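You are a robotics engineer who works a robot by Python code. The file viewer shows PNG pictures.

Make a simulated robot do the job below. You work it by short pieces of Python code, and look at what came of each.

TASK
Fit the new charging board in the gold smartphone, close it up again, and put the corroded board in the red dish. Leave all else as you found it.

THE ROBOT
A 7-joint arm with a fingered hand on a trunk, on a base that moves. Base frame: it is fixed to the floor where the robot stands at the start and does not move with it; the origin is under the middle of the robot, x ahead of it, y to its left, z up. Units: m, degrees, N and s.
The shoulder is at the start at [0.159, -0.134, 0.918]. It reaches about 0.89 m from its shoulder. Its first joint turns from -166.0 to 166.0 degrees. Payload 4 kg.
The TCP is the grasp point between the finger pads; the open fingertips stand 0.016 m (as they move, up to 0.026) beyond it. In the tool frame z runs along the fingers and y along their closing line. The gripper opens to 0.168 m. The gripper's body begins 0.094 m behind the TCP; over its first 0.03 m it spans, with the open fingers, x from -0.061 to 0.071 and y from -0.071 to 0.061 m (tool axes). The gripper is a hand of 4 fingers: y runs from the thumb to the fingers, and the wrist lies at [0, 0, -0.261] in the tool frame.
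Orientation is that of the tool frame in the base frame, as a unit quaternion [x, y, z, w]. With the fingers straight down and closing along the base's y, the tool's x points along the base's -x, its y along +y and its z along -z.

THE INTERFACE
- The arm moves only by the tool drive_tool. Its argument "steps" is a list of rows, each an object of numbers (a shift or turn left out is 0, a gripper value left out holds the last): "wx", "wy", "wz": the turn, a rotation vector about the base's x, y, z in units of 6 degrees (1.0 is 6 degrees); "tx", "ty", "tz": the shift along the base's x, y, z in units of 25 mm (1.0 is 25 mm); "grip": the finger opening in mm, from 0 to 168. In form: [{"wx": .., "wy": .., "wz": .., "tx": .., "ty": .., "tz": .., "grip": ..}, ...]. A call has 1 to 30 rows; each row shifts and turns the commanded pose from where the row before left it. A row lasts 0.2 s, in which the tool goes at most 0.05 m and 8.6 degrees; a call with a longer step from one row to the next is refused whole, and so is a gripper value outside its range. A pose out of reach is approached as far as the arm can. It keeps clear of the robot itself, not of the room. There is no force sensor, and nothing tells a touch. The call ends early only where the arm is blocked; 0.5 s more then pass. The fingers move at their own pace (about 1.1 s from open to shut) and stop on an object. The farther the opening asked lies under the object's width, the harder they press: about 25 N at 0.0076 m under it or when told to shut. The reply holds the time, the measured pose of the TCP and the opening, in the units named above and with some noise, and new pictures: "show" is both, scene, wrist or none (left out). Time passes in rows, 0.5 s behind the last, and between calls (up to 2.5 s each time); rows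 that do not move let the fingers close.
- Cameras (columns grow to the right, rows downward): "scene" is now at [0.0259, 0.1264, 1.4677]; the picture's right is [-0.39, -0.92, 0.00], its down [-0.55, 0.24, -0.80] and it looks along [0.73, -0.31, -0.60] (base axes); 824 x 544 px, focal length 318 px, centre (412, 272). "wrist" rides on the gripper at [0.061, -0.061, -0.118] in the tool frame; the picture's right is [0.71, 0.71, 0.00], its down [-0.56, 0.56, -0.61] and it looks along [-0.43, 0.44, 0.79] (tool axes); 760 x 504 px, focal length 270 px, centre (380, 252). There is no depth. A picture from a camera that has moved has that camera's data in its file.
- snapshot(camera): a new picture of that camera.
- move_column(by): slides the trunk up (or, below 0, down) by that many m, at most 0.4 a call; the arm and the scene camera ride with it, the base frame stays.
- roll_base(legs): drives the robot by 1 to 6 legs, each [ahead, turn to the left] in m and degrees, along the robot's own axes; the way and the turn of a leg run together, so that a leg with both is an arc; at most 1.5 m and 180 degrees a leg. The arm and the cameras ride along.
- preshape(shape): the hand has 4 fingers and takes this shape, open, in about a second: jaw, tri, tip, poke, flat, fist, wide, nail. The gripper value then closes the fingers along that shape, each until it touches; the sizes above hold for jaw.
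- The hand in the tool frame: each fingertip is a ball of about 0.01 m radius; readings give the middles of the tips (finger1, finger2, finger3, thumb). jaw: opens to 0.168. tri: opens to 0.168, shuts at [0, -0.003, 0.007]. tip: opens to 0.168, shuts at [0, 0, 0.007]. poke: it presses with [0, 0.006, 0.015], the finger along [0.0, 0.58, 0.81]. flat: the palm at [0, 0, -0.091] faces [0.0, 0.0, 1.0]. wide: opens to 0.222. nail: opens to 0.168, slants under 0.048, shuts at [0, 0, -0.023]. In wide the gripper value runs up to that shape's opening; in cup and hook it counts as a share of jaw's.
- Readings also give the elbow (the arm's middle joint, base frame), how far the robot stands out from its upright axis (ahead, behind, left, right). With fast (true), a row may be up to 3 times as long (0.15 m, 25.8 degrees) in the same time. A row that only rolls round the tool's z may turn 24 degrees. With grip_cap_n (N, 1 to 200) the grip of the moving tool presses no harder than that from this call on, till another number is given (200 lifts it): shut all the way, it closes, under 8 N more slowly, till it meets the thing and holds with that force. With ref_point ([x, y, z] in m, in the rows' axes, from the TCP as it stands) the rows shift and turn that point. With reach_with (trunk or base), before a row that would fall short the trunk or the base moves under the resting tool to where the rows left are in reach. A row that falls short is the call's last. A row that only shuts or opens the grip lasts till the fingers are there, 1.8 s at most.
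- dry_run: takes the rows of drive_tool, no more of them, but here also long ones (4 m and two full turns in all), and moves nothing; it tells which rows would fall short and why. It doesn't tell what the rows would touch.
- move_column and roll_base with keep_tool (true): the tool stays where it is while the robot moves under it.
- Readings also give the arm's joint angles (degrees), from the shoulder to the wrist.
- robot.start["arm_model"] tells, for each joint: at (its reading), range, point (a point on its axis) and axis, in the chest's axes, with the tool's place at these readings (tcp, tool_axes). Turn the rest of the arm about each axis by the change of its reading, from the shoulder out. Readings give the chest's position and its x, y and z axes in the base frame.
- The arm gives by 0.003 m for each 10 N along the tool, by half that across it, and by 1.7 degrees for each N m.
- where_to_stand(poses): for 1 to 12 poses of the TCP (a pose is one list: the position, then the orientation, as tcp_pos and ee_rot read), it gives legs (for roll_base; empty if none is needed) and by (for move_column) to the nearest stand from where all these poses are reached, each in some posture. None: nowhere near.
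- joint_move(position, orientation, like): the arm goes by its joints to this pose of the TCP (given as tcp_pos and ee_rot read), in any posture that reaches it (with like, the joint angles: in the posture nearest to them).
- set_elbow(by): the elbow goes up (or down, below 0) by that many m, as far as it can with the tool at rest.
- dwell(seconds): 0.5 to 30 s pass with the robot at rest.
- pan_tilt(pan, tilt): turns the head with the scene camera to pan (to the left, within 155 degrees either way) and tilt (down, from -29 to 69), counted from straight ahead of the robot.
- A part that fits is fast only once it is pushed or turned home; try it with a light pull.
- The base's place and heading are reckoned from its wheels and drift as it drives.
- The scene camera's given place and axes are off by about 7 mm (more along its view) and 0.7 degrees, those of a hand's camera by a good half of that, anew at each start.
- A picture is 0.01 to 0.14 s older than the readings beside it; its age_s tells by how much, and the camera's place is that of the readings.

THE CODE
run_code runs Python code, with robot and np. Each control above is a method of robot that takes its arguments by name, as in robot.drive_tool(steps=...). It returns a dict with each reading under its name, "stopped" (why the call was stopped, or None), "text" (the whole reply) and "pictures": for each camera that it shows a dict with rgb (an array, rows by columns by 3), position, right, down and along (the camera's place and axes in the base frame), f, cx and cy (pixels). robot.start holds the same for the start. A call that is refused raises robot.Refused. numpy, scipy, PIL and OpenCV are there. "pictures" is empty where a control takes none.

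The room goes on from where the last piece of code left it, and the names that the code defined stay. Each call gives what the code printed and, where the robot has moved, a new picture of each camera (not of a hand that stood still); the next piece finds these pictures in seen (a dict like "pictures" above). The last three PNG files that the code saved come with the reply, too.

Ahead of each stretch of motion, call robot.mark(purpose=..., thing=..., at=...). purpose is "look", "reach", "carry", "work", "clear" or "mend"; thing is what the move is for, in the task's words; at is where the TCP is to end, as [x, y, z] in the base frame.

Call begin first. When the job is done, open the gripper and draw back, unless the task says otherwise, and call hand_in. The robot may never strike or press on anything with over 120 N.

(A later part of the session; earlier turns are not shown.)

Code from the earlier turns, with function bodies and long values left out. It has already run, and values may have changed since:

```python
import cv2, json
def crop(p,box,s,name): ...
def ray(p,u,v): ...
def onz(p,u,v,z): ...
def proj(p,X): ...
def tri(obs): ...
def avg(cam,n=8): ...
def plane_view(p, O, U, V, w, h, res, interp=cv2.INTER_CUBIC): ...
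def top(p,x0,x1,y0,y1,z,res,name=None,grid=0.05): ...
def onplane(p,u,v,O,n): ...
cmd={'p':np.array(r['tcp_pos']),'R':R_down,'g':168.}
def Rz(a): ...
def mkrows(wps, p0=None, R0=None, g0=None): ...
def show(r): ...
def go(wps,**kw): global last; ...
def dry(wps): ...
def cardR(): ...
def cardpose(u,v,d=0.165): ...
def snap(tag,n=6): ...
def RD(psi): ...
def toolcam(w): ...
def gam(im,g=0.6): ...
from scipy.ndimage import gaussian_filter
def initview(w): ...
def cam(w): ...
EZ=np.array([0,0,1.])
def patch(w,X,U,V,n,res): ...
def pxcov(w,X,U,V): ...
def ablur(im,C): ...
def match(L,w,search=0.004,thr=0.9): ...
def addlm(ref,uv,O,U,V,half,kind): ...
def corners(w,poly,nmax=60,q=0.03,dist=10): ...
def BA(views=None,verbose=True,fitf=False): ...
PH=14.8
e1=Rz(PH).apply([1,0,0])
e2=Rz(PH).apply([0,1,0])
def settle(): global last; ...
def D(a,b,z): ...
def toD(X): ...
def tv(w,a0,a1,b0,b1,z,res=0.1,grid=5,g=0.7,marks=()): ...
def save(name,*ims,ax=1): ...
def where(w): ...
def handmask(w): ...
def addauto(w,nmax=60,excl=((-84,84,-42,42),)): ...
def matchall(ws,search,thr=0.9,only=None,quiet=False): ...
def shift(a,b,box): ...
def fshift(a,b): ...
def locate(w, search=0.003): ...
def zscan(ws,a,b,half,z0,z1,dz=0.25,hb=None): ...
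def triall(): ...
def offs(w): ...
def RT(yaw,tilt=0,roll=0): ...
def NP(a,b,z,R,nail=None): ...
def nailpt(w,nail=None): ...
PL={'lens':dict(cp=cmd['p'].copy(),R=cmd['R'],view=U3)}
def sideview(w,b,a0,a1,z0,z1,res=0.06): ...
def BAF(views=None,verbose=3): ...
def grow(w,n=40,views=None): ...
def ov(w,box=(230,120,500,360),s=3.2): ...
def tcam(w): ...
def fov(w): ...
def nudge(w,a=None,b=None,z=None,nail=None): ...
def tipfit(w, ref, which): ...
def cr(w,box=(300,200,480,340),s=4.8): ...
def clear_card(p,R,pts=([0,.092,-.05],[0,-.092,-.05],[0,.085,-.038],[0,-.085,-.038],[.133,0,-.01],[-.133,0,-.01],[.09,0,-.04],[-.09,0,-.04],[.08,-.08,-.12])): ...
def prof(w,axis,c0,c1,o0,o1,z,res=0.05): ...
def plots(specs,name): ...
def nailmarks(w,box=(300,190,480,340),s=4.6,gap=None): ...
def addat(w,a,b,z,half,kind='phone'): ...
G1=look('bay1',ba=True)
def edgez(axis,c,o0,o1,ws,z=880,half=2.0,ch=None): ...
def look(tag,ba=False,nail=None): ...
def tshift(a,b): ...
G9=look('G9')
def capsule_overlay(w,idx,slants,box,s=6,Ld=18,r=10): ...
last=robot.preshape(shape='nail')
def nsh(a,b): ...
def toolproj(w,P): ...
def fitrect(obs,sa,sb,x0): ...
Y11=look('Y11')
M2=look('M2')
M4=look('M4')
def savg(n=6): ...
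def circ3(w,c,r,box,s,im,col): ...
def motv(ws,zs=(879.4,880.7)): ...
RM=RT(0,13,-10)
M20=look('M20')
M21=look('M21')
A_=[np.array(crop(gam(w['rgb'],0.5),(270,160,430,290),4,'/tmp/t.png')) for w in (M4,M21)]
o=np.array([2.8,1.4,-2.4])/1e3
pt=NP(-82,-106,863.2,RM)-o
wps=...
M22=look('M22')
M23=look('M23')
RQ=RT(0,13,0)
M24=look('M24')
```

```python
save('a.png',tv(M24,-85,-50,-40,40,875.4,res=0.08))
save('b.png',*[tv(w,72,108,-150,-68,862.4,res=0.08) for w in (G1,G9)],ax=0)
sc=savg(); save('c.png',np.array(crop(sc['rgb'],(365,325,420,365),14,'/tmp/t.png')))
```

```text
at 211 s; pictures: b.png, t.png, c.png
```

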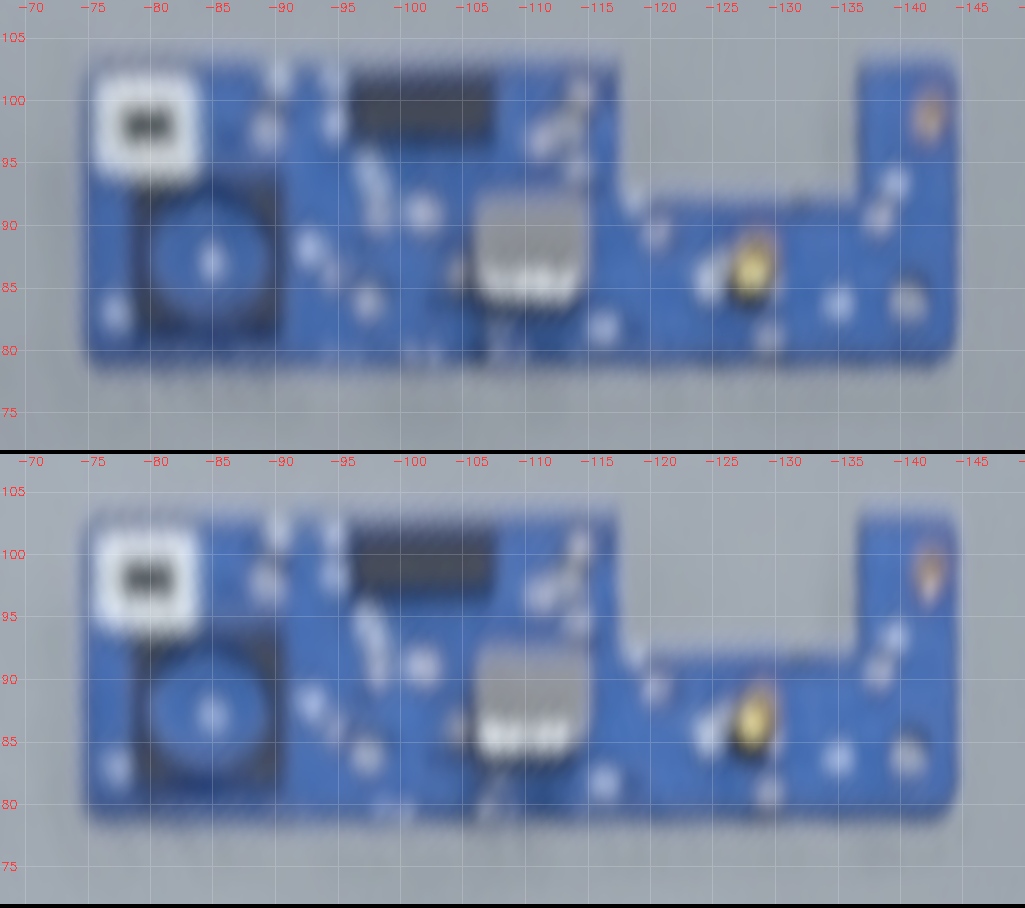

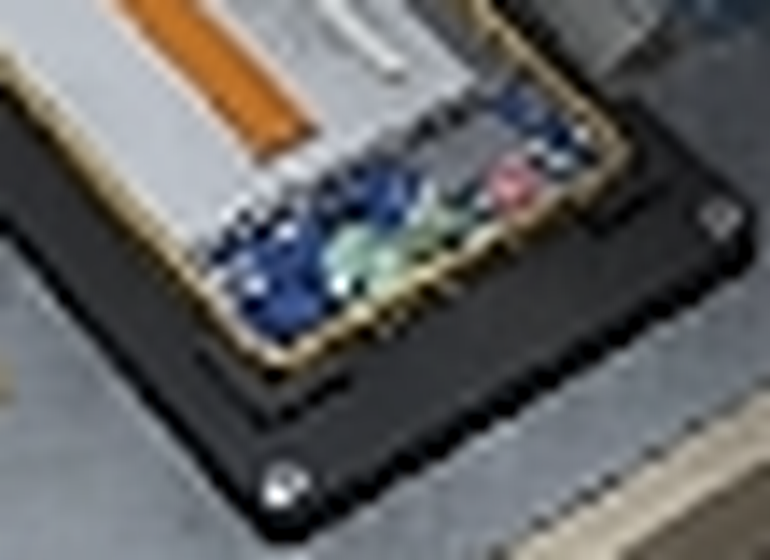

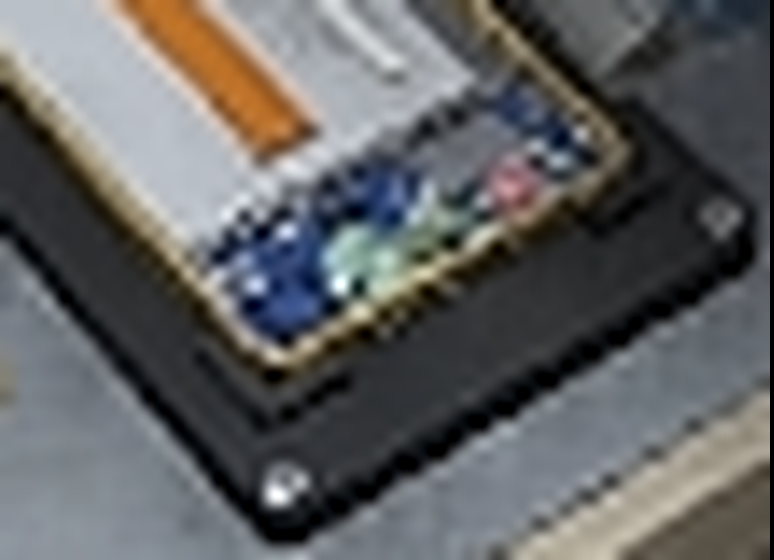

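```python
def obst():
    P=[]
    for b in np.arange(-31.4,30,0.4):
        for a in (-79,-80,-81.6): P.append((a,b,879.8))
    for a in np.arange(-74,-30,0.4):
        for b in(-36.4,-37.7,-39): P.append((a,b,879.8))
        for b in(35,36.3,37.6): P.append((a,b,879.8))
    for t in np.linspace(0,np.pi/2,20):
        for r in(5,6.3,7.6): P.append((-74-r*np.cos(t),-31.4-r*np.sin(t),879.8)); P.append((-74-r*np.cos(t),30+r*np.sin(t),879.8))
    for c in((-73.6,-31.9),(-59.7,-4.8),(-59.7,19.5)):
        for t in np.linspace(0,2*np.pi,12): P.append((c[0]+1.0*np.cos(t),c[1]+1.0*np.sin(t),881.4))
    for a in np.arange(-75.8,-68.8,0.5):
        for b in np.arange(-5,4.1,0.5): P.append((a,b,878.5))
    for b in np.arange(-36,35,0.5): P.append((-54,b,878)); P.append((-51,b,878.7))
    for a in np.arange(-90,-40,1.):
        for b in np.arange(-36,35,1.): P.append((a,b,875.4))
    return np.array(P)
OB=obst(); RDm=RD(PH).as_matrix()
def deskR(R):  # tool axes in desk coords
    M=R.as_matrix(); return np.array([e1,e2,EZ])@M
def lowest(c,M,sg,half,s,OB=OB,hw=4.5):
    # nail contact height (at the part's diameter) at which finger sg just touches an obstacle
    x,y,z=M.T; n=np.array([c[0],c[1],0])+sg*half*y/np.linalg.norm(y[:2]); n[2]=0
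    nc=n-s*x; B=nc+sg*5.3*y-11.2*z; ax=sg*np.sin(np.radians(63))*y-np.cos(np.radians(63))*z
    best=0
    for t in np.arange(0,25,1.):
        C=B+t*ax; d2=(OB[:,0]-C[0])**2+(OB[:,1]-C[1])**2; m=d2<100
        if m.any(): best=max(best,(OB[m,2]+np.sqrt(100-d2[m])-C[2]).max())
    for u in np.linspace(-hw,hw,10):
        for t in np.arange(0,8,0.4):
            C=nc+u*x+t*ax; d2=(OB[:,0]-C[0])**2+(OB[:,1]-C[1])**2; m=d2<0.45**2
            if m.any(): best=max(best,OB[m,2].max()-C[2])
    return best
res=[]
for ph in(0,10,15,20,25,30,35,40):
  for ro in(-10,-5,0,5,10):
    for s in(1.5,2.5,3.3):
        M=deskR(RT(ph,12,ro)); c=(-72.7,-18.4)
        l=[lowest(c,M,1,h,s) for h in(4.5,6.2)]; r_=[lowest(c,M,-1,h,s) for h in(4.5,6.2)]
        res.append((max(l[0],r_[0]),ph,ro,s,*l,*r_))
res.sort()
for q in res[:25]: print(np.round(q,2))
```

```text
[877.04  30.   -10.     3.3  876.99 878.17 877.04 877.39]
[877.42  30.    -5.     3.3  877.42 878.39 876.72 876.57]
[877.69  25.    -5.     3.3  877.21 877.56 877.69 877.69]
[877.69  35.   -10.     3.3  877.69 878.64 876.6  877.07]
[877.7   15.     5.     3.3  877.55 877.75 877.7  878.24]
[877.71  25.     0.     3.3  877.71 877.92 877.17 877.41]
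[877.77   0.    10.     3.3  877.77 877.93 877.72 878.47]
[877.78  10.    10.     3.3  877.78 877.92 877.32 878.07]
[877.85  20.     0.     3.3  877.41 877.63 877.85 878.16]
[877.92  30.     0.     3.3  877.92 878.45 876.31 876.44]
[877.96   0.    10.     2.5  877.94 878.09 877.96 878.69]
[877.96  20.     5.     3.3  877.96 878.16 877.2  877.74]
[877.98  35.    -5.     3.3  877.98 878.81 875.65 875.79]
[878.07  10.     5.     3.3  877.   877.31 878.07 878.62]
[878.08  25.     0.     2.5  878.08 878.62 877.95 878.18]
[878.1   30.   -10.     2.5  878.1  879.04 878.08 877.7 ]
[878.14  25.   -10.     3.3  876.78 877.22 878.14 877.92]
[878.14  15.    10.     3.3  878.14 878.32 876.98 877.71]
[878.17  40.   -10.     3.3  878.17 879.11 876.22 876.69]
[878.18  10.    10.     2.5  878.18 878.3  877.75 878.47]
[878.2    0.    10.     1.5  878.15 878.3  878.2  878.92]
[878.24  15.     5.     2.5  878.06 878.22 878.24 878.73]
[878.27  25.     5.     3.3  878.27 878.44 876.58 877.08]
[878.27  35.     0.     3.3  878.27 878.98 875.65 875.65]
[878.35  30.    -5.     2.5  878.35 879.18 877.71 877.58]
at 211 s; pictures: none, as the robot has not moved
```

```python
RSL=RT(24,12,0)
o=np.array([2.2,0.8,-1.6])/1e3
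pt=NP(-70.2,-17.3,885,RSL)-o
robot.mark(purpose='reach',thing='pink microphone seal',at=list(NP(-70.2,-17.3,877.5,RSL)))
wps=[dict(p=NP(-72,-60,897,RT(12,12.5))-o,R=RT(12,12.5),step=0.025),dict(p=NP(-70.2,-19,893,RSL)-o,R=RSL,step=0.025),dict(p=pt,step=0.005)]
dry(wps)
r=go(wps)
Z0=look('Z0'); print(last['opening'],last['fingertips'])
bx=(360,230,420,290); im=np.array(crop(gam(Z0['rgb'],0.6),bx,9,'/tmp/t.png')).copy(); circ3(Z0,(-72.7,-18.4,879),4.5,bx,9,im,(0,255,0))
save('a.png',im,nailmarks(Z0,bx,9))
save('b.png',tv(Z0,-85,-50,-40,40,879,res=0.08))
```

```text
every row is in reach
fingertips at the last pose, as now bent (base frame): [[0.411, -0.13, 0.859], [0.495, -0.045, 0.895], [0.598, 0.022, 0.91], [0.51, -0.065, 0.896]]
t 212.9 stopped None tcp [0.5074, -0.0532, 0.8715] err mm [ 3.1  0.9 -3.6] rot err [ 0.18 -0.11  0.08] open 0.0064 tips [0.0002, 0.0126, -0.0233] [0.0004, -0.0127, -0.0244] q [120.4, -118.6, 67.6, 15.8, -71.0, 81.7, -59.0]
Z0 n 64 82 sd [0.13 0.11 0.17] nail [-69.4  -18.09 883.8 ] p-cmd [ 3.19  0.26 -2.79] R-cmd [ 0.07 -0.1  -0.  ]
0.0064 [[0.1234, -0.0002, -0.0117], [0.0002, 0.0126, -0.0233], [-0.124, 0.0006, -0.012], [0.0004, -0.0127, -0.0244]]
at 213 s; pictures: scene, wrist, t.png, a.png, b.png
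```

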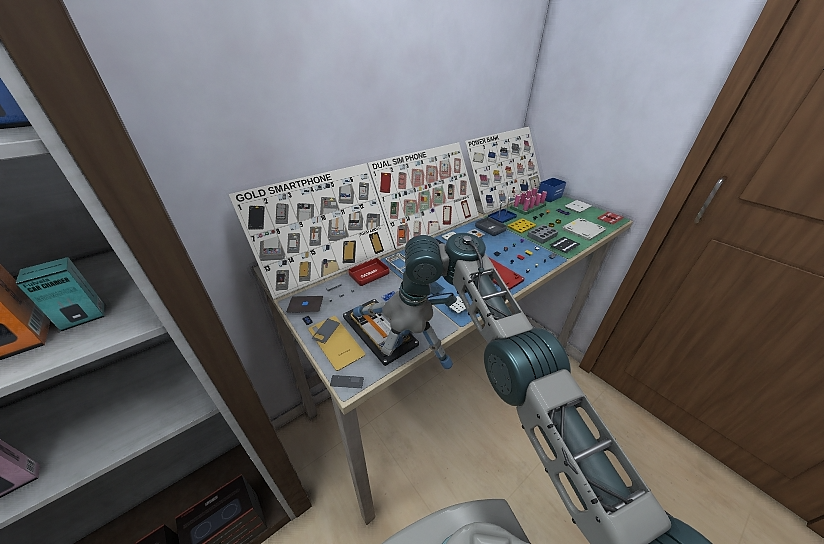

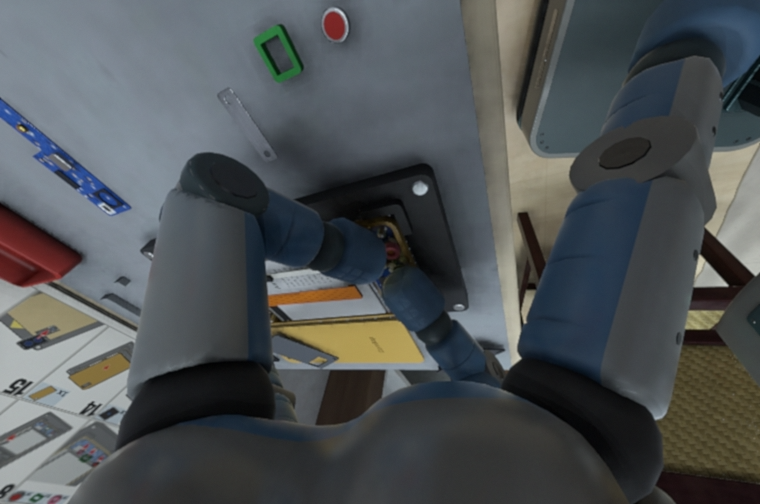

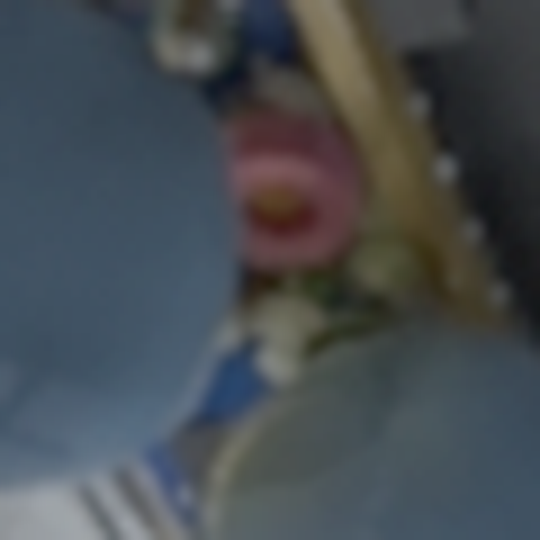

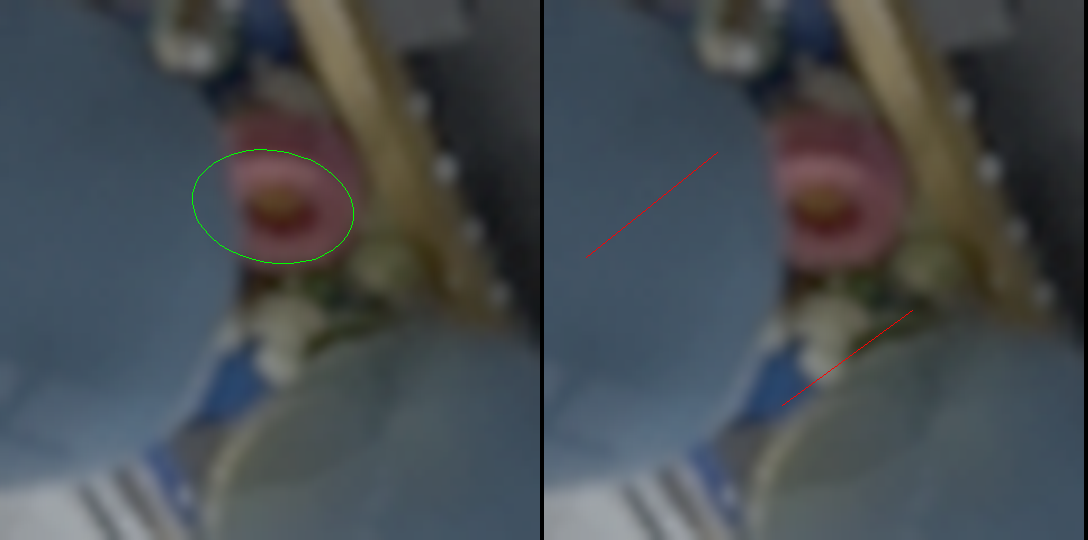

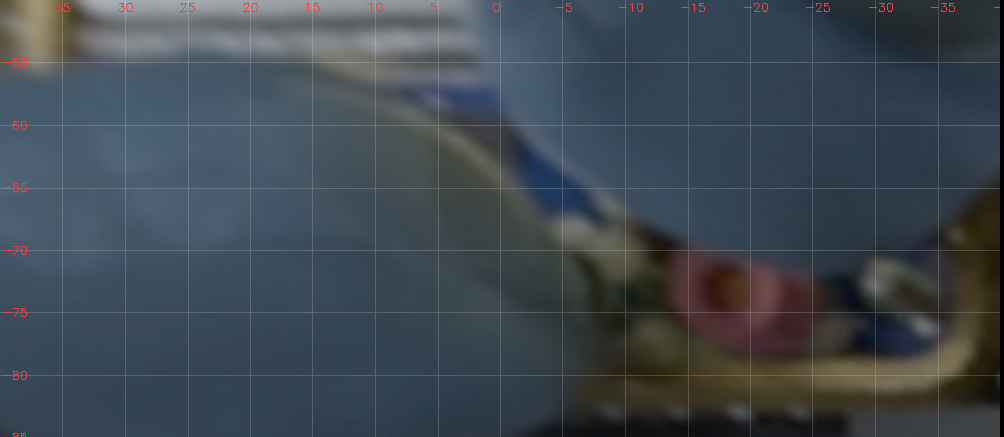

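```python
pt=nudge(Z0,-70.2,-17.4,876.3)
r=go([dict(p=pt+EZ*0.003,step=0.003),dict(p=pt,n=2)])
Z1=look('Z1'); print(last['opening'],last['fingertips']); print(nsh(Z0,Z1))
def sealv(ws,zs=(879.2,),bx=(365,240,415,290)):
    ims=[]
    for w in ws:
        im=np.array(crop(gam(w['rgb'],0.5),bx,9,'/tmp/t.png')).copy()
        for z,col in zip(zs,((0,255,0),(255,255,0),(255,0,0))): circ3(w,(-72.7,-18.4,z),4.5,bx,9,im,col)
        cv2.putText(im,w['tag'],(5,20),0,0.6,(255,255,255),2); ims.append(im)
    save('a.png',*ims)
sealv([Z0,Z1])
```

```text
t 214.1 stopped None tcp [0.5055, -0.053, 0.8669] err mm [ 2.1  0.6 -0.7] rot err [ 0.16 -0.35 -0.04] open 0.0069 tips [0.0, 0.0126, -0.0237] [0.0004, -0.0127, -0.0244] q [121.4, -119.5, 68.9, 14.4, -71.5, 81.6, -58.7]
Z1 n 62 76 sd [0.12 0.11 0.18] nail [-70.94 -16.33 878.  ] p-cmd [ 2.23  1.1  -1.09] R-cmd [ 0.06 -0.2   0.02]
0.0069 [[0.1234, -0.0002, -0.0117], [0.0, 0.0126, -0.0237], [-0.124, 0.0006, -0.012], [0.0004, -0.0127, -0.0244]]
((array([ 0.03, -0.05]), 0.99), (array([0.25, 1.37]), 0.87))
at 214 s; pictures: scene, wrist, t.png, a.png
```

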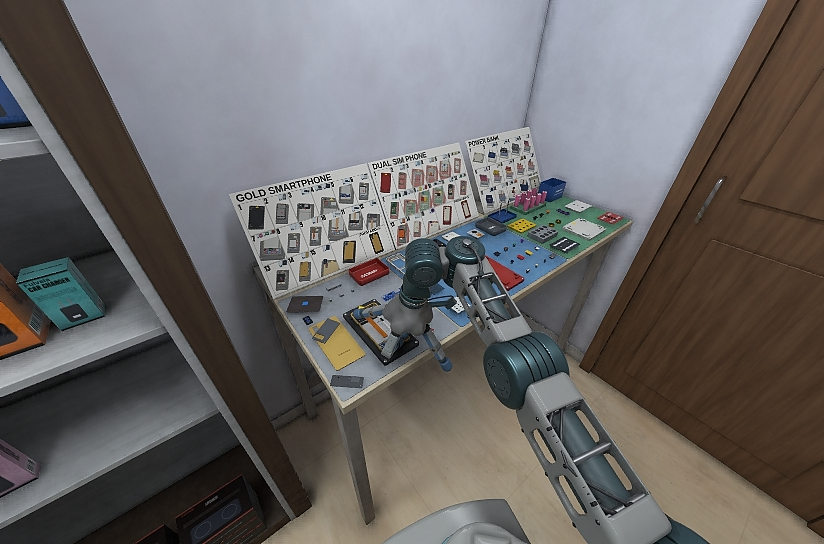

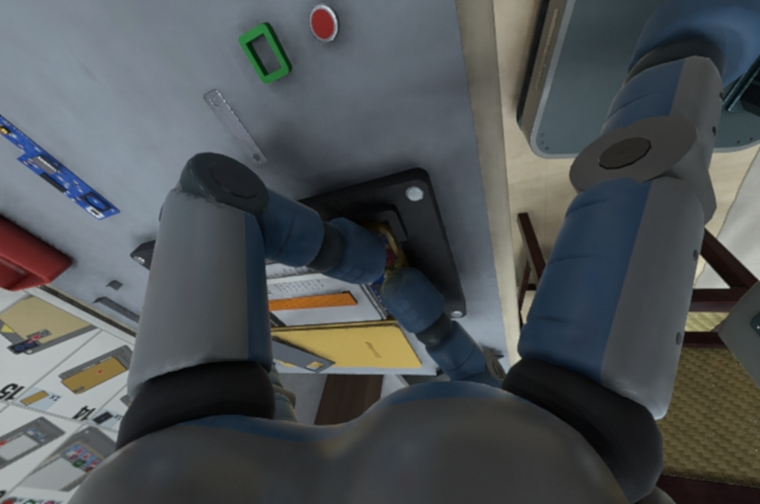

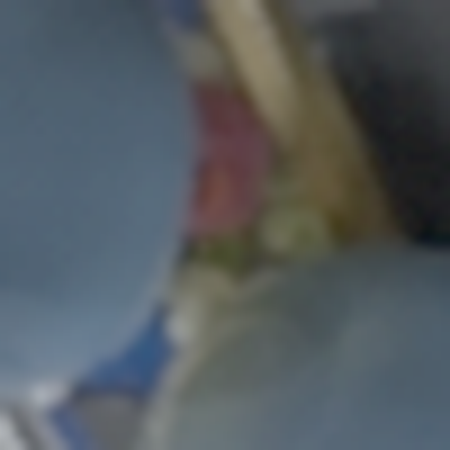

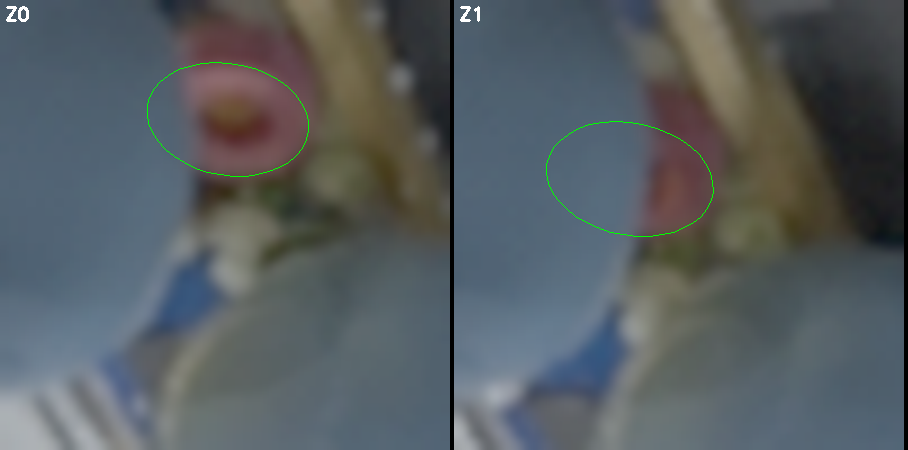

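```python
pt=nudge(Z1,-70.1,-17.6,876.6)
r=go([dict(p=pt,n=2)])
Z2=look('Z2'); print(last['opening'],last['fingertips']); print(nsh(Z0,Z2))
sealv([Z1,Z2])
```

```text
t 214.6 stopped None tcp [0.5059, -0.0534, 0.8669] err mm [1.4 1.2 0.7] rot err [ 0.16 -0.35 -0.04] open 0.0078 tips [0.0001, 0.0127, -0.0242] [0.0004, -0.0133, -0.0243] q [121.3, -119.4, 68.9, 14.4, -71.4, 81.6, -58.8]
Z2 n 59 72 sd [0.12 0.1  0.18] nail [-70.7  -17.01 878.02] p-cmd [1.49 1.52 0.33] R-cmd [ 0.07 -0.18 -0.01]
0.0078 [[0.1234, -0.0002, -0.0117], [0.0001, 0.0127, -0.0242], [-0.124, 0.0006, -0.012], [0.0004, -0.0133, -0.0243]]
((array([-1.01, -0.44]), 0.97), (array([0.89, 1.8 ]), 0.87))
at 215 s; pictures: scene, wrist, t.png, a.png
```

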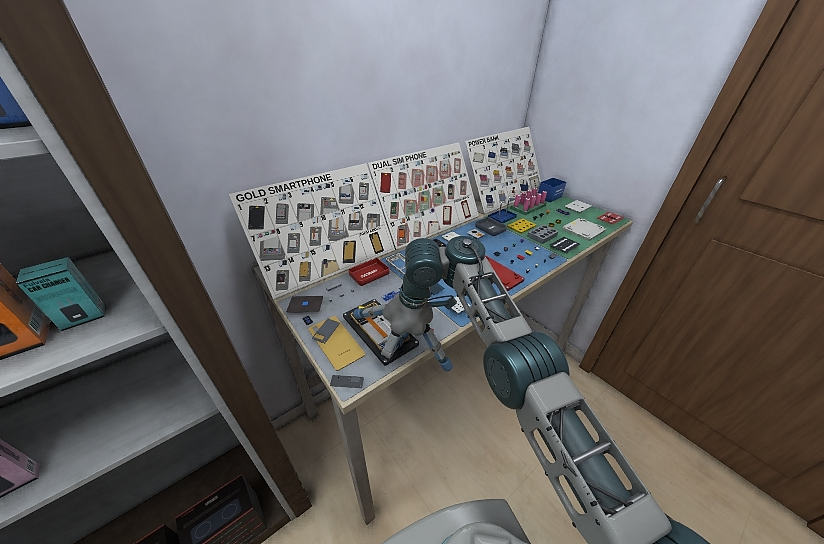

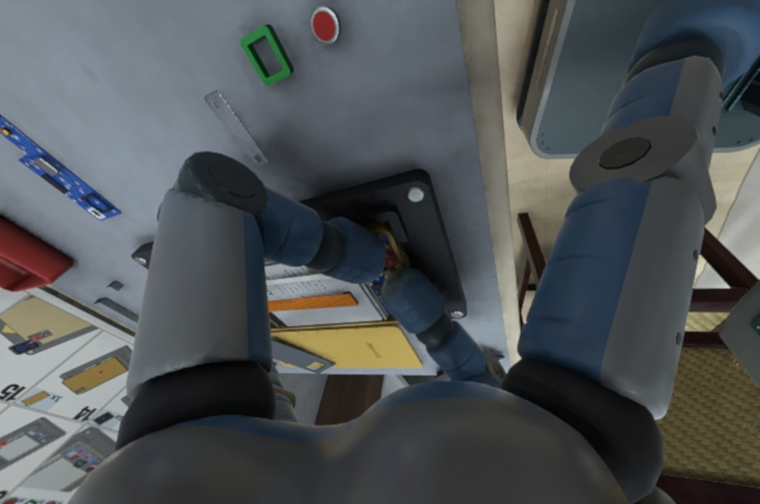

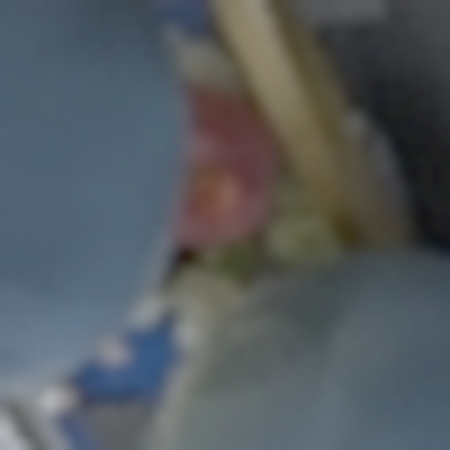

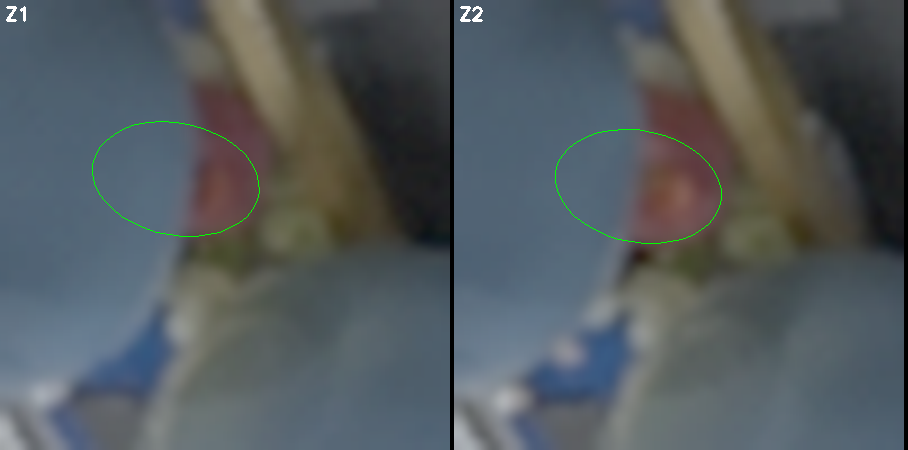

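```python
r=go([dict(g=0,n=1),dict(n=3)],grip_cap_n=2.5)
Z3=look('Z3'); print(last['opening'],last['fingertips'])
sealv([Z2,Z3])
```

```text
t 215.9 stopped None tcp [0.5076, -0.0528, 0.866] err mm [ 3.1  1.8 -0.2] rot err [ 0.16 -0.35 -0.04] open 0.0011 tips [0.0004, 0.0097, -0.0254] [-0.0004, -0.0084, -0.0228] q [121.2, -119.3, 68.9, 14.3, -71.4, 81.7, -58.9]
Z3 n 62 76 sd [0.12 0.1  0.17] nail [-70.21 -17.81 877.46] p-cmd [ 2.17  0.86 -0.23] R-cmd [ 0.03 -0.2  -0.03]
0.0011 [[0.1166, 0.0004, -0.0071], [0.0004, 0.0097, -0.0254], [-0.1191, -0.0002, -0.0075], [-0.0004, -0.0084, -0.0228]]
at 216 s; pictures: scene, wrist, t.png, a.png
```

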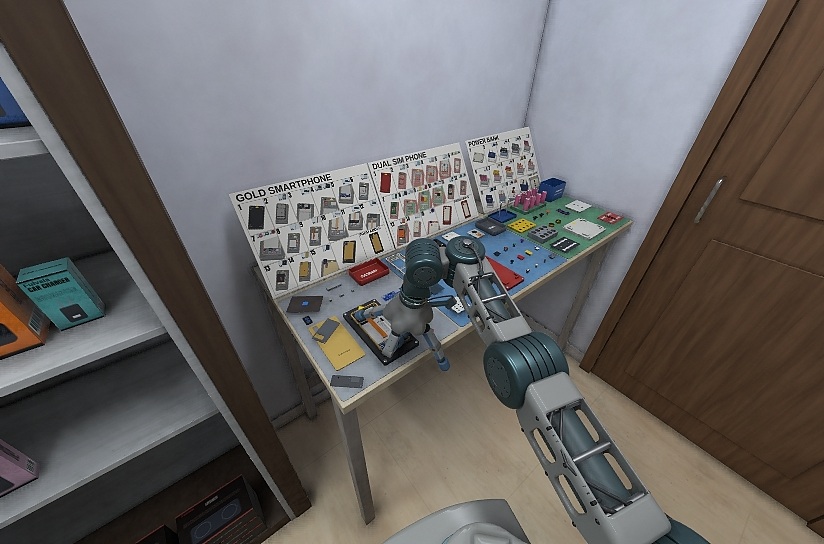

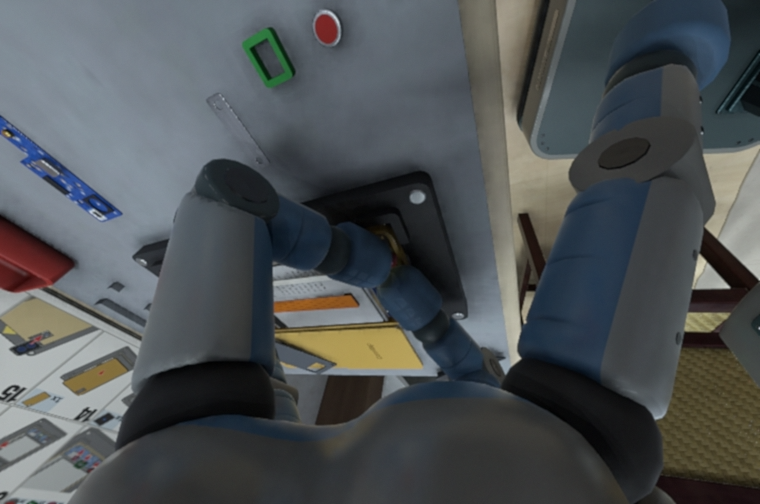

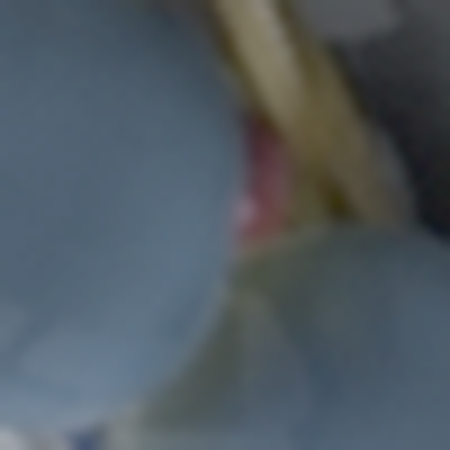

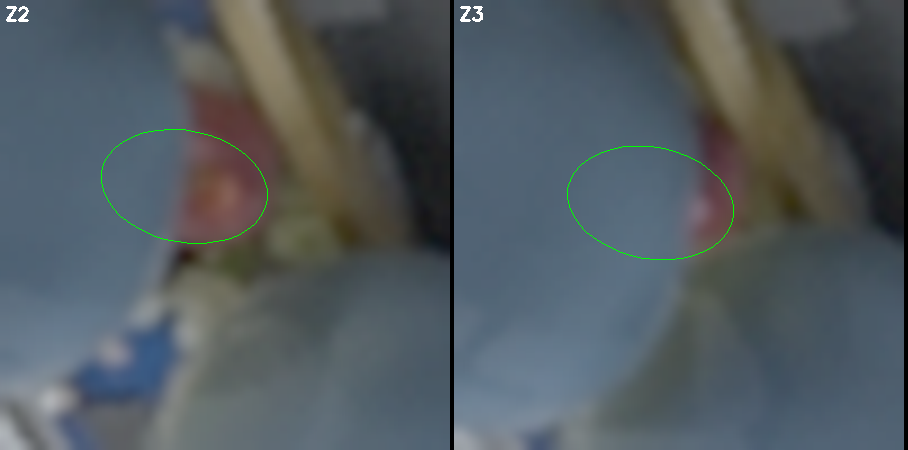

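```python
p0=cmd['p'].copy()
robot.mark(purpose='work',thing='pink microphone seal',at=list(p0+EZ*0.008))
r=go([dict(n=1),dict(p=p0+EZ*0.0085,step=0.003)],grip_cap_n=3)
Z4=look('Z4'); print(last['opening'],last['fingertips']); print(nsh(Z3,Z4))
dz=nailpt(Z4)[2]-nailpt(Z3)[2]
sealv([Z3,Z4,Z0],(879.2,879.2+dz))
save('b.png',*[np.array(crop(gam(w['rgb'],0.5),(340,200,440,330),5,'/tmp/t.png')) for w in (Z0,Z4)])
```

```text
t 217.0 stopped None tcp [0.5072, -0.0538, 0.8727] err mm [ 2.7  0.8 -2. ] rot err [ 0.23 -0.21 -0.03] open 0.0 tips [-0.0001, 0.0085, -0.0255] [0.0006, -0.0082, -0.0237] q [120.7, -118.8, 67.7, 15.7, -71.4, 81.6, -58.8]
Z4 n 63 78 sd [0.13 0.11 0.18] nail [-70.69 -18.33 882.39] p-cmd [ 1.82  0.24 -3.8 ] R-cmd [ 0.08 -0.09 -0.07]
0.0 [[0.1121, 0.0, -0.0028], [-0.0001, 0.0085, -0.0255], [-0.1172, -0.0003, -0.0068], [0.0006, -0.0082, -0.0237]]
((array([1.11, 0.95]), 0.97), (array([-1.11, -0.76]), 0.87))
at 217 s; pictures: scene, wrist, a.png, t.png, b.png
```

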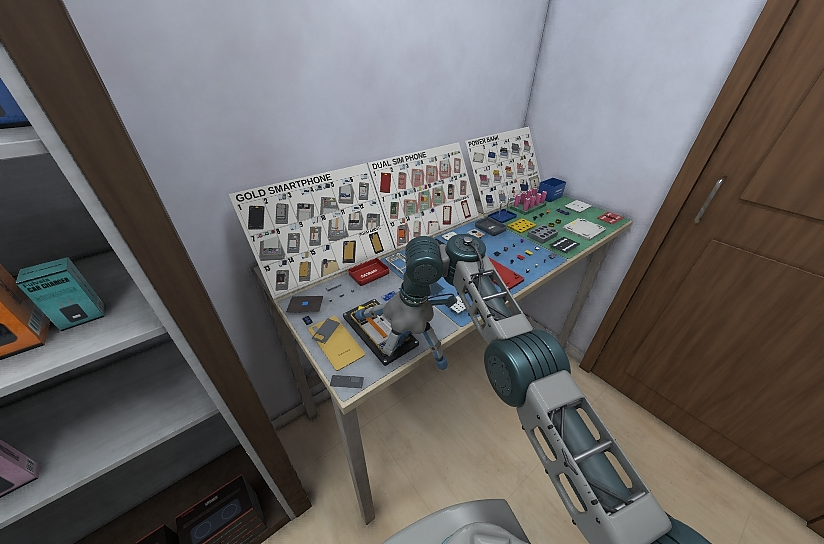

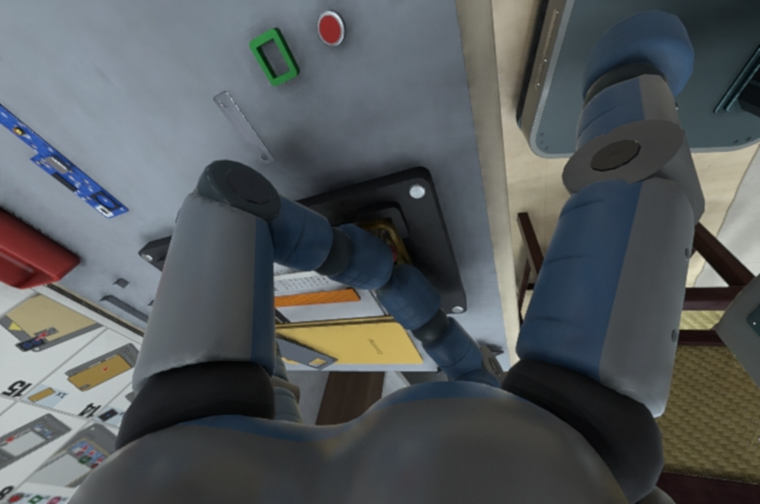

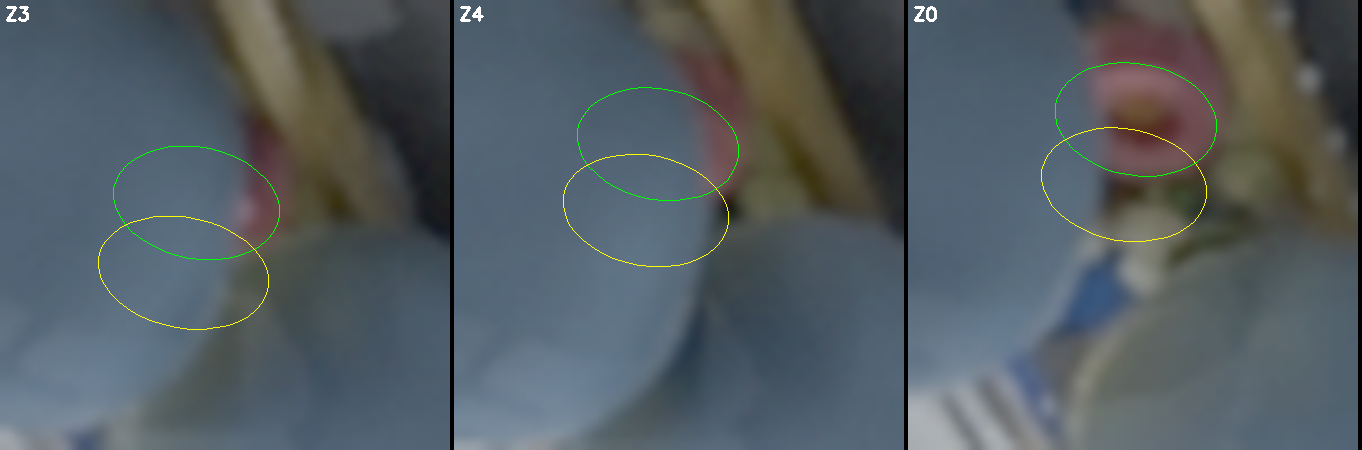

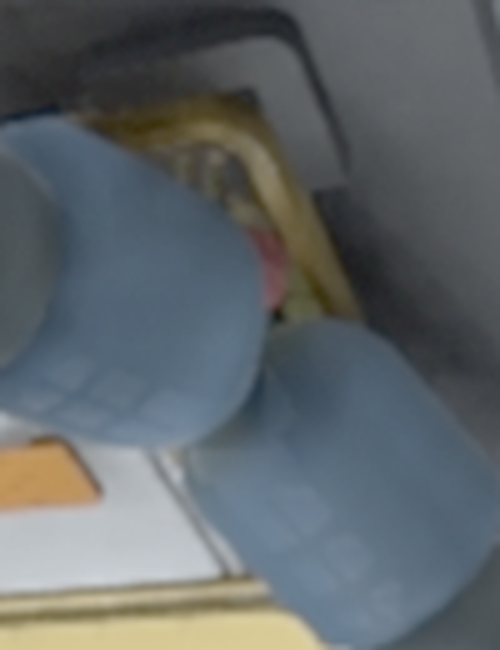

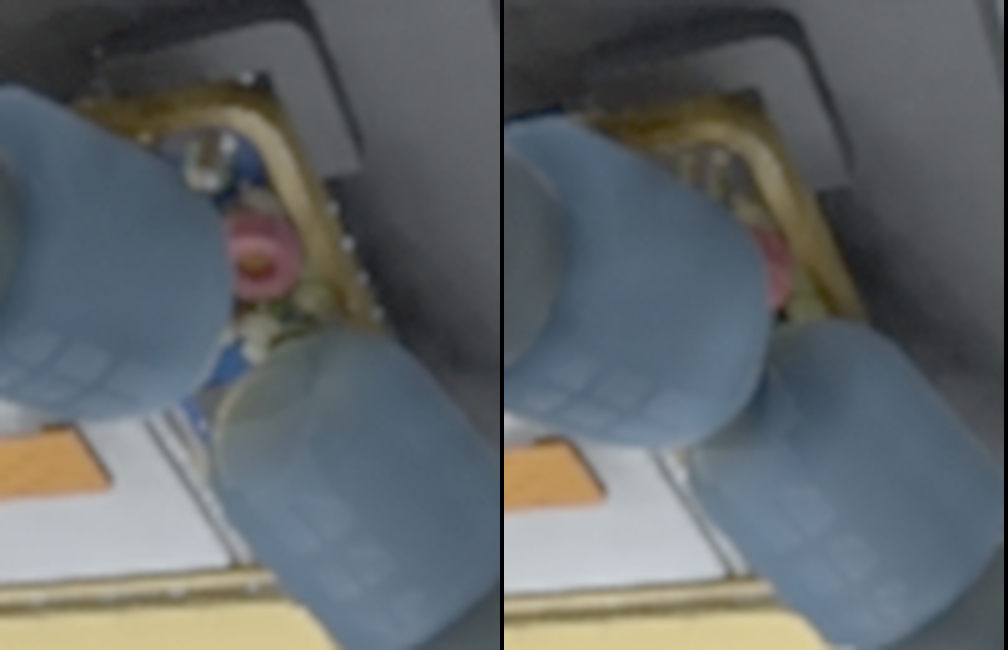

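```python
def lowc(nc,M,sg,half,hw=4.5):
    # nail-centre height at first touch, nail midpoint nc=(a,b)
    return lowest((nc[0],nc[1]),M,sg,half,0,hw=hw)
for w,h in((Z1,7.35),(Z2,7.7),(Z3,3.8)):
    n=nailpt(w); M=deskR(w['R'])
    print(w['tag'],np.round(n,2),[[round(lowc(n,M,sg,h,hw),2) for sg in(1,-1)] for hw in(3.5,4.5,5.5)])
for ph in(10,14,18,22):
  for ro in(-6,-3,0,3):
    for s in(2.5,3.2):
        M=deskR(RT(ph,12,ro)); c=(-72.7,-18.4)
        print(ph,ro,s,np.round([lowest(c,M,1,h,s,hw=5) for h in(4.5,6.5)],2),np.round([lowest(c,M,-1,h,s,hw=5) for h in(4.5,6.5)],2))
```

```text
Z1 [-70.94 -16.33 878.  ] [[np.float64(878.95), np.float64(878.85)], [np.float64(880.04), np.float64(878.85)], [np.float64(880.96), np.float64(878.85)]]
Z2 [-70.7  -17.01 878.02] [[np.float64(878.94), np.float64(878.87)], [np.float64(880.04), np.float64(878.87)], [np.float64(880.96), np.float64(878.87)]]
Z3 [-70.21 -17.81 877.46] [[np.float64(878.42), np.float64(878.5)], [np.float64(878.42), np.float64(878.5)], [np.float64(879.01), np.float64(878.5)]]
10 -6 2.5 [876.66 876.85] [880.   880.17]
10 -6 3.2 [876.12 876.35] [879.63 879.81]
10 -3 2.5 [876.89 877.07] [879.59 879.87]
10 -3 3.2 [876.34 876.57] [879.23 879.52]
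10 0 2.5 [877.14 877.32] [879.2  879.58]
10 0 3.2 [876.6  876.82] [878.82 879.24]
10 3 2.5 [877.43 877.59] [878.79 879.28]
10 3 3.2 [876.88 877.11] [878.41 878.94]
14 -6 2.5 [876.95 877.17] [879.74 879.87]
14 -6 3.2 [876.47 876.74] [879.3  879.44]
14 -3 2.5 [877.2 877.4] [879.35 879.6 ]
14 -3 3.2 [876.72 876.98] [878.92 879.17]
14 0 2.5 [877.47 877.67] [878.95 879.33]
14 0 3.2 [877.   877.24] [878.52 878.92]
14 3 2.5 [877.77 877.96] [878.57 879.05]
14 3 3.2 [877.31 877.54] [878.12 878.64]
18 -6 2.5 [877.34 878.19] [879.4  879.48]
18 -6 3.2 [876.76 877.19] [878.88 878.95]
18 -3 2.5 [877.45 878.36] [879.04 879.24]
18 -3 3.2 [877.04 877.3 ] [878.53 878.73]
18 0 2.5 [877.74 878.37] [878.66 879.  ]
18 0 3.2 [877.33 877.58] [878.15 878.5 ]
18 3 2.5 [878.05 878.41] [878.28 878.74]
18 3 3.2 [877.65 877.88] [877.75 878.26]
22 -6 2.5 [877.98 878.83] [878.97 878.97]
22 -6 3.2 [877.01 878.04] [878.36 878.34]
22 -3 2.5 [877.97 878.95] [878.64 878.77]
22 -3 3.2 [877.29 878.02] [878.04 878.17]
22 0 2.5 [878.19 879.08] [878.29 878.57]
22 0 3.2 [877.59 878.22] [877.69 877.99]
22 3 2.5 [878.41 879.05] [877.91 878.35]
22 3 3.2 [877.92 878.42] [877.32 877.78]
at 217 s; pictures: none, as the robot has not moved
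```

```python
def band(w,ref,box,rng=10):
    x0,y0,x1,y1=box
    f=lambda w:(lambda g:(gaussian_filter(g,0.8)-gaussian_filter(g,4)).astype(np.float32))(np.log(w['gray']+5))
    A_,B_=f(ref),f(w); T=A_[y0:y1,x0:x1]; S=cv2.matchTemplate(B_[y0-rng:y1+rng,x0-rng:x1+rng],T,cv2.TM_CCOEFF_NORMED)
    _,mx,_,l=cv2.minMaxLoc(S); M=np.array([[1,0,x0+l[0]-rng],[0,1,y0+l[1]-rng]],np.float32)
    try: cc,M=cv2.findTransformECC(T.copy(),B_,M,cv2.MOTION_TRANSLATION,(3,50,1e-5),None,1)
    except Exception: cc=mx
    return M[:,2]-[x0,y0],cc
def fpos(w,ref=None):
    ref=ref or Y11; out=[]
    for box,P in(((312,232,352,260),(0,-28,-31)),((420,310,448,338),(0,28,-31))):
        d,cc=band(w,ref,box,14); P=np.array(P,float)
        J=np.array([toolproj(ref,[P+e])[0]-toolproj(ref,[P])[0] for e in([0,1,0],[0,0,1])]).T
        out+=list(np.linalg.solve(J,d))+[cc]
    return np.array(out)
for nm in['Y3','Y10','Y11','Y12','M0','M3','M4','M5','M11','M12','M15','M16','M20','M21','M22','Z0','Z1','Z2','Z3','Z4']:
    w=globals()[nm]; f=fpos(w); print(nm,'thumb dy,dz',np.round(f[:2],2),round(f[2],2),'f2',np.round(f[3:5],2),round(f[5],2),'gap',round(14.3+f[3]-f[0],2),'tips',round((w['tips'][1][1]-w['tips'][3][1])*1e3,1))
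```

```text
Y3 thumb dy,dz [-0.7  -0.25] 0.97 f2 [-1.15  0.06] 0.96 gap 13.85 tips 24.0
Y10 thumb dy,dz [-0.14 -0.45] 0.98 f2 [-0.72 -1.08] 0.95 gap 13.72 tips 24.0
Y11 thumb dy,dz [ 0. -0.] 1.0 f2 [ 0. -0.] 1.0 gap 14.3 tips 25.0
Y12 thumb dy,dz [-0.14 -0.43] 0.97 f2 [-0.76 -0.98] 0.88 gap 13.67 tips 24.4
M0 thumb dy,dz [-0.41 -0.13] 0.96 f2 [-0.81 -0.67] 0.93 gap 13.9 tips 24.7
M3 thumb dy,dz [1.64 0.3 ] 0.96 f2 [-2.36  0.05] 0.94 gap 10.3 tips 20.6
M4 thumb dy,dz [1.42 0.25] 0.97 f2 [-3.23 -0.69] 0.92 gap 9.65 tips 21.6
M5 thumb dy,dz [ 2.56 -0.04] 0.96 f2 [-4.54 -1.75] 0.85 gap 7.2 tips 17.5
M11 thumb dy,dz [2.15 0.18] 0.94 f2 [-3.3  -1.06] 0.94 gap 8.85 tips 19.1
M12 thumb dy,dz [1.99 0.32] 0.95 f2 [-3.27 -0.37] 0.92 gap 9.04 tips 19.7
M15 thumb dy,dz [2.62 0.26] 0.95 f2 [-4.11 -0.73] 0.93 gap 7.58 tips 17.1
M16 thumb dy,dz [2.74 0.03] 0.94 f2 [-4.47 -0.47] 0.95 gap 7.09 tips 17.1
M20 thumb dy,dz [ 2.36 -0.22] 0.96 f2 [-2.7  -0.59] 0.95 gap 9.23 tips 18.9
M21 thumb dy,dz [2.43 0.29] 0.97 f2 [-3.13 -0.66] 0.91 gap 8.74 tips 18.7
M22 thumb dy,dz [2.64 0.23] 0.96 f2 [-4.31 -1.28] 0.83 gap 7.36 tips 17.9
Z0 thumb dy,dz [-0.93 -1.64] 0.9 f2 [-0.5  -0.13] 0.85 gap 14.74 tips 25.3
Z1 thumb dy,dz [-0.98 -2.07] 0.89 f2 [-0.83 -1.29] 0.84 gap 14.44 tips 25.3
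Z2 thumb dy,dz [-1.37 -1.52] 0.92 f2 [-0.59 -1.56] 0.83 gap 15.09 tips 26.0
Z3 thumb dy,dz [ 2.57 -1.51] 0.87 f2 [-3.24 -1.47] 0.83 gap 8.49 tips 18.1
Z4 thumb dy,dz [ 3.22 -1.39] 0.89 f2 [-4.06 -1.48] 0.8 gap 7.02 tips 16.7
at 217 s; pictures: none, as the robot has not moved
```

```python
robot.mark(purpose='mend',thing='pink microphone seal',at=list(NP(-70.3,-17.4,877,RSL)))
o=np.array([2.2,0.8,-0.6])/1e3
pt=NP(-70.2,-17.6,876.2,RSL)-o
r=go([dict(g=4.5,n=1),dict(n=1),dict(p=pt+EZ*0.003,n=2)])
Z5=look('Z5'); print(last['opening'],last['fingertips'],np.round(fpos(Z5),2))
sealv([Z5])
```

```text
t 218.5 stopped None tcp [0.5072, -0.0526, 0.8668] err mm [ 2.8  1.8 -1.5] rot err [ 0.13 -0.25 -0.04] open 0.0044 tips [-0.0002, 0.0112, -0.0246] [-0.0003, -0.0106, -0.0227] q [121.1, -119.2, 68.8, 14.5, -71.5, 81.6, -58.7]
Z5 n 61 76 sd [0.12 0.1  0.18] nail [-70.42 -18.17 878.63] p-cmd [ 2.17  0.21 -1.16] R-cmd [ 0.07 -0.17 -0.05]
0.0044 [[0.1236, -0.0003, -0.0129], [-0.0002, 0.0112, -0.0246], [-0.1237, -0.0007, -0.0124], [-0.0003, -0.0106, -0.0227]] [ 0.24 -1.16  0.92 -2.07 -1.05  0.85]
at 219 s; pictures: scene, wrist, t.png, a.png
```

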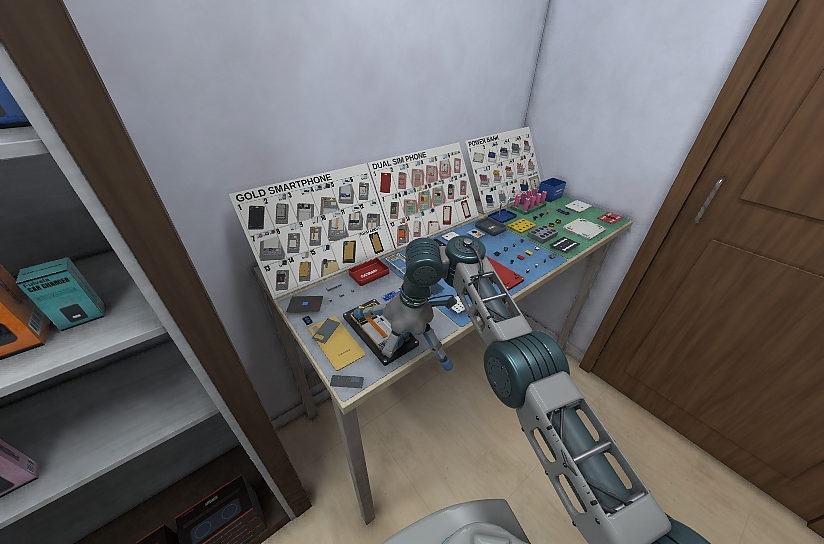

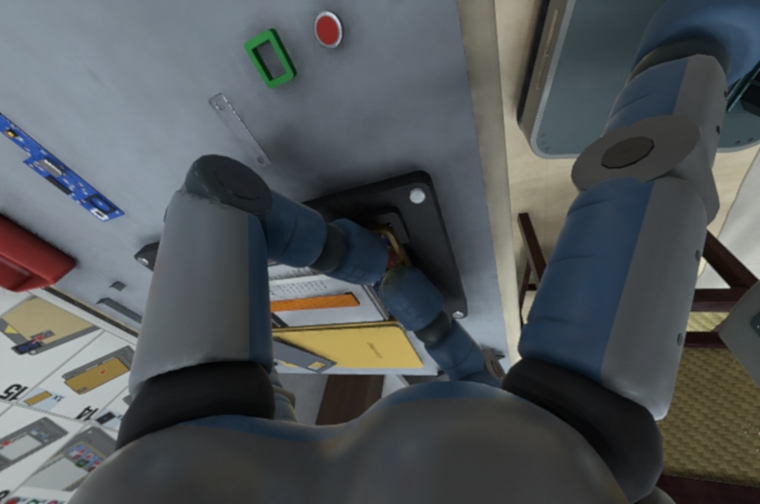

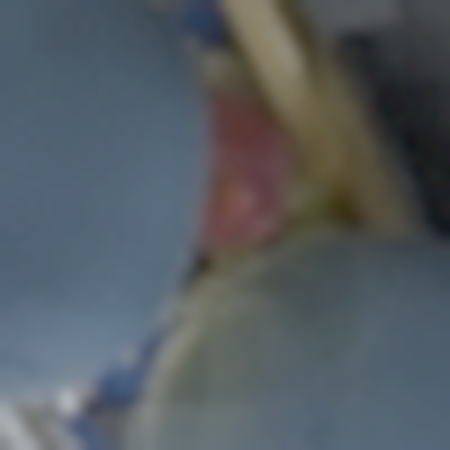

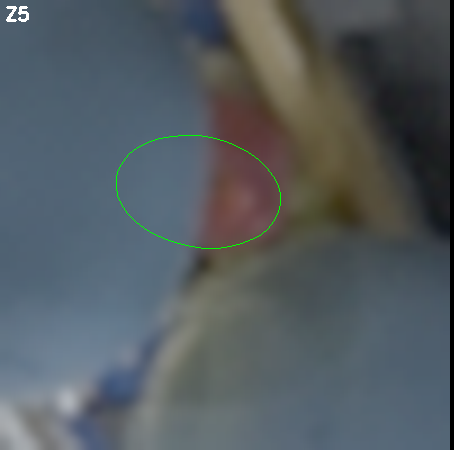

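```python
p1=cmd['p']+(0.0*e1+0.9*e2)/1e3
r=go([dict(p=p1,n=1),dict(p=p1-EZ*0.0036,n=2)])
Z6=look('Z6'); print(last['opening'],last['fingertips'],np.round(fpos(Z6),2))
sealv([Z5,Z6])
```

```text
t 219.6 stopped None tcp [0.5073, -0.0523, 0.8654] err mm [3.1 1.2 0.7] rot err [ 0.13 -0.25 -0.04] open 0.0053 tips [-0.0009, 0.0111, -0.025] [-0.0001, -0.0119, -0.0245] q [121.1, -119.3, 69.1, 14.1, -71.5, 81.6, -58.7]
Z6 n 60 72 sd [0.13 0.11 0.18] nail [-69.98 -17.12 877.05] p-cmd [2.57 0.46 0.86] R-cmd [ 0.04 -0.22 -0.03]
0.0053 [[0.1236, -0.0003, -0.0129], [-0.0009, 0.0111, -0.025], [-0.1237, -0.0007, -0.0124], [-0.0001, -0.0119, -0.0245]] [-0.36 -1.41  0.92 -2.14 -1.58  0.82]
at 220 s; pictures: scene, wrist, t.png, a.png
```

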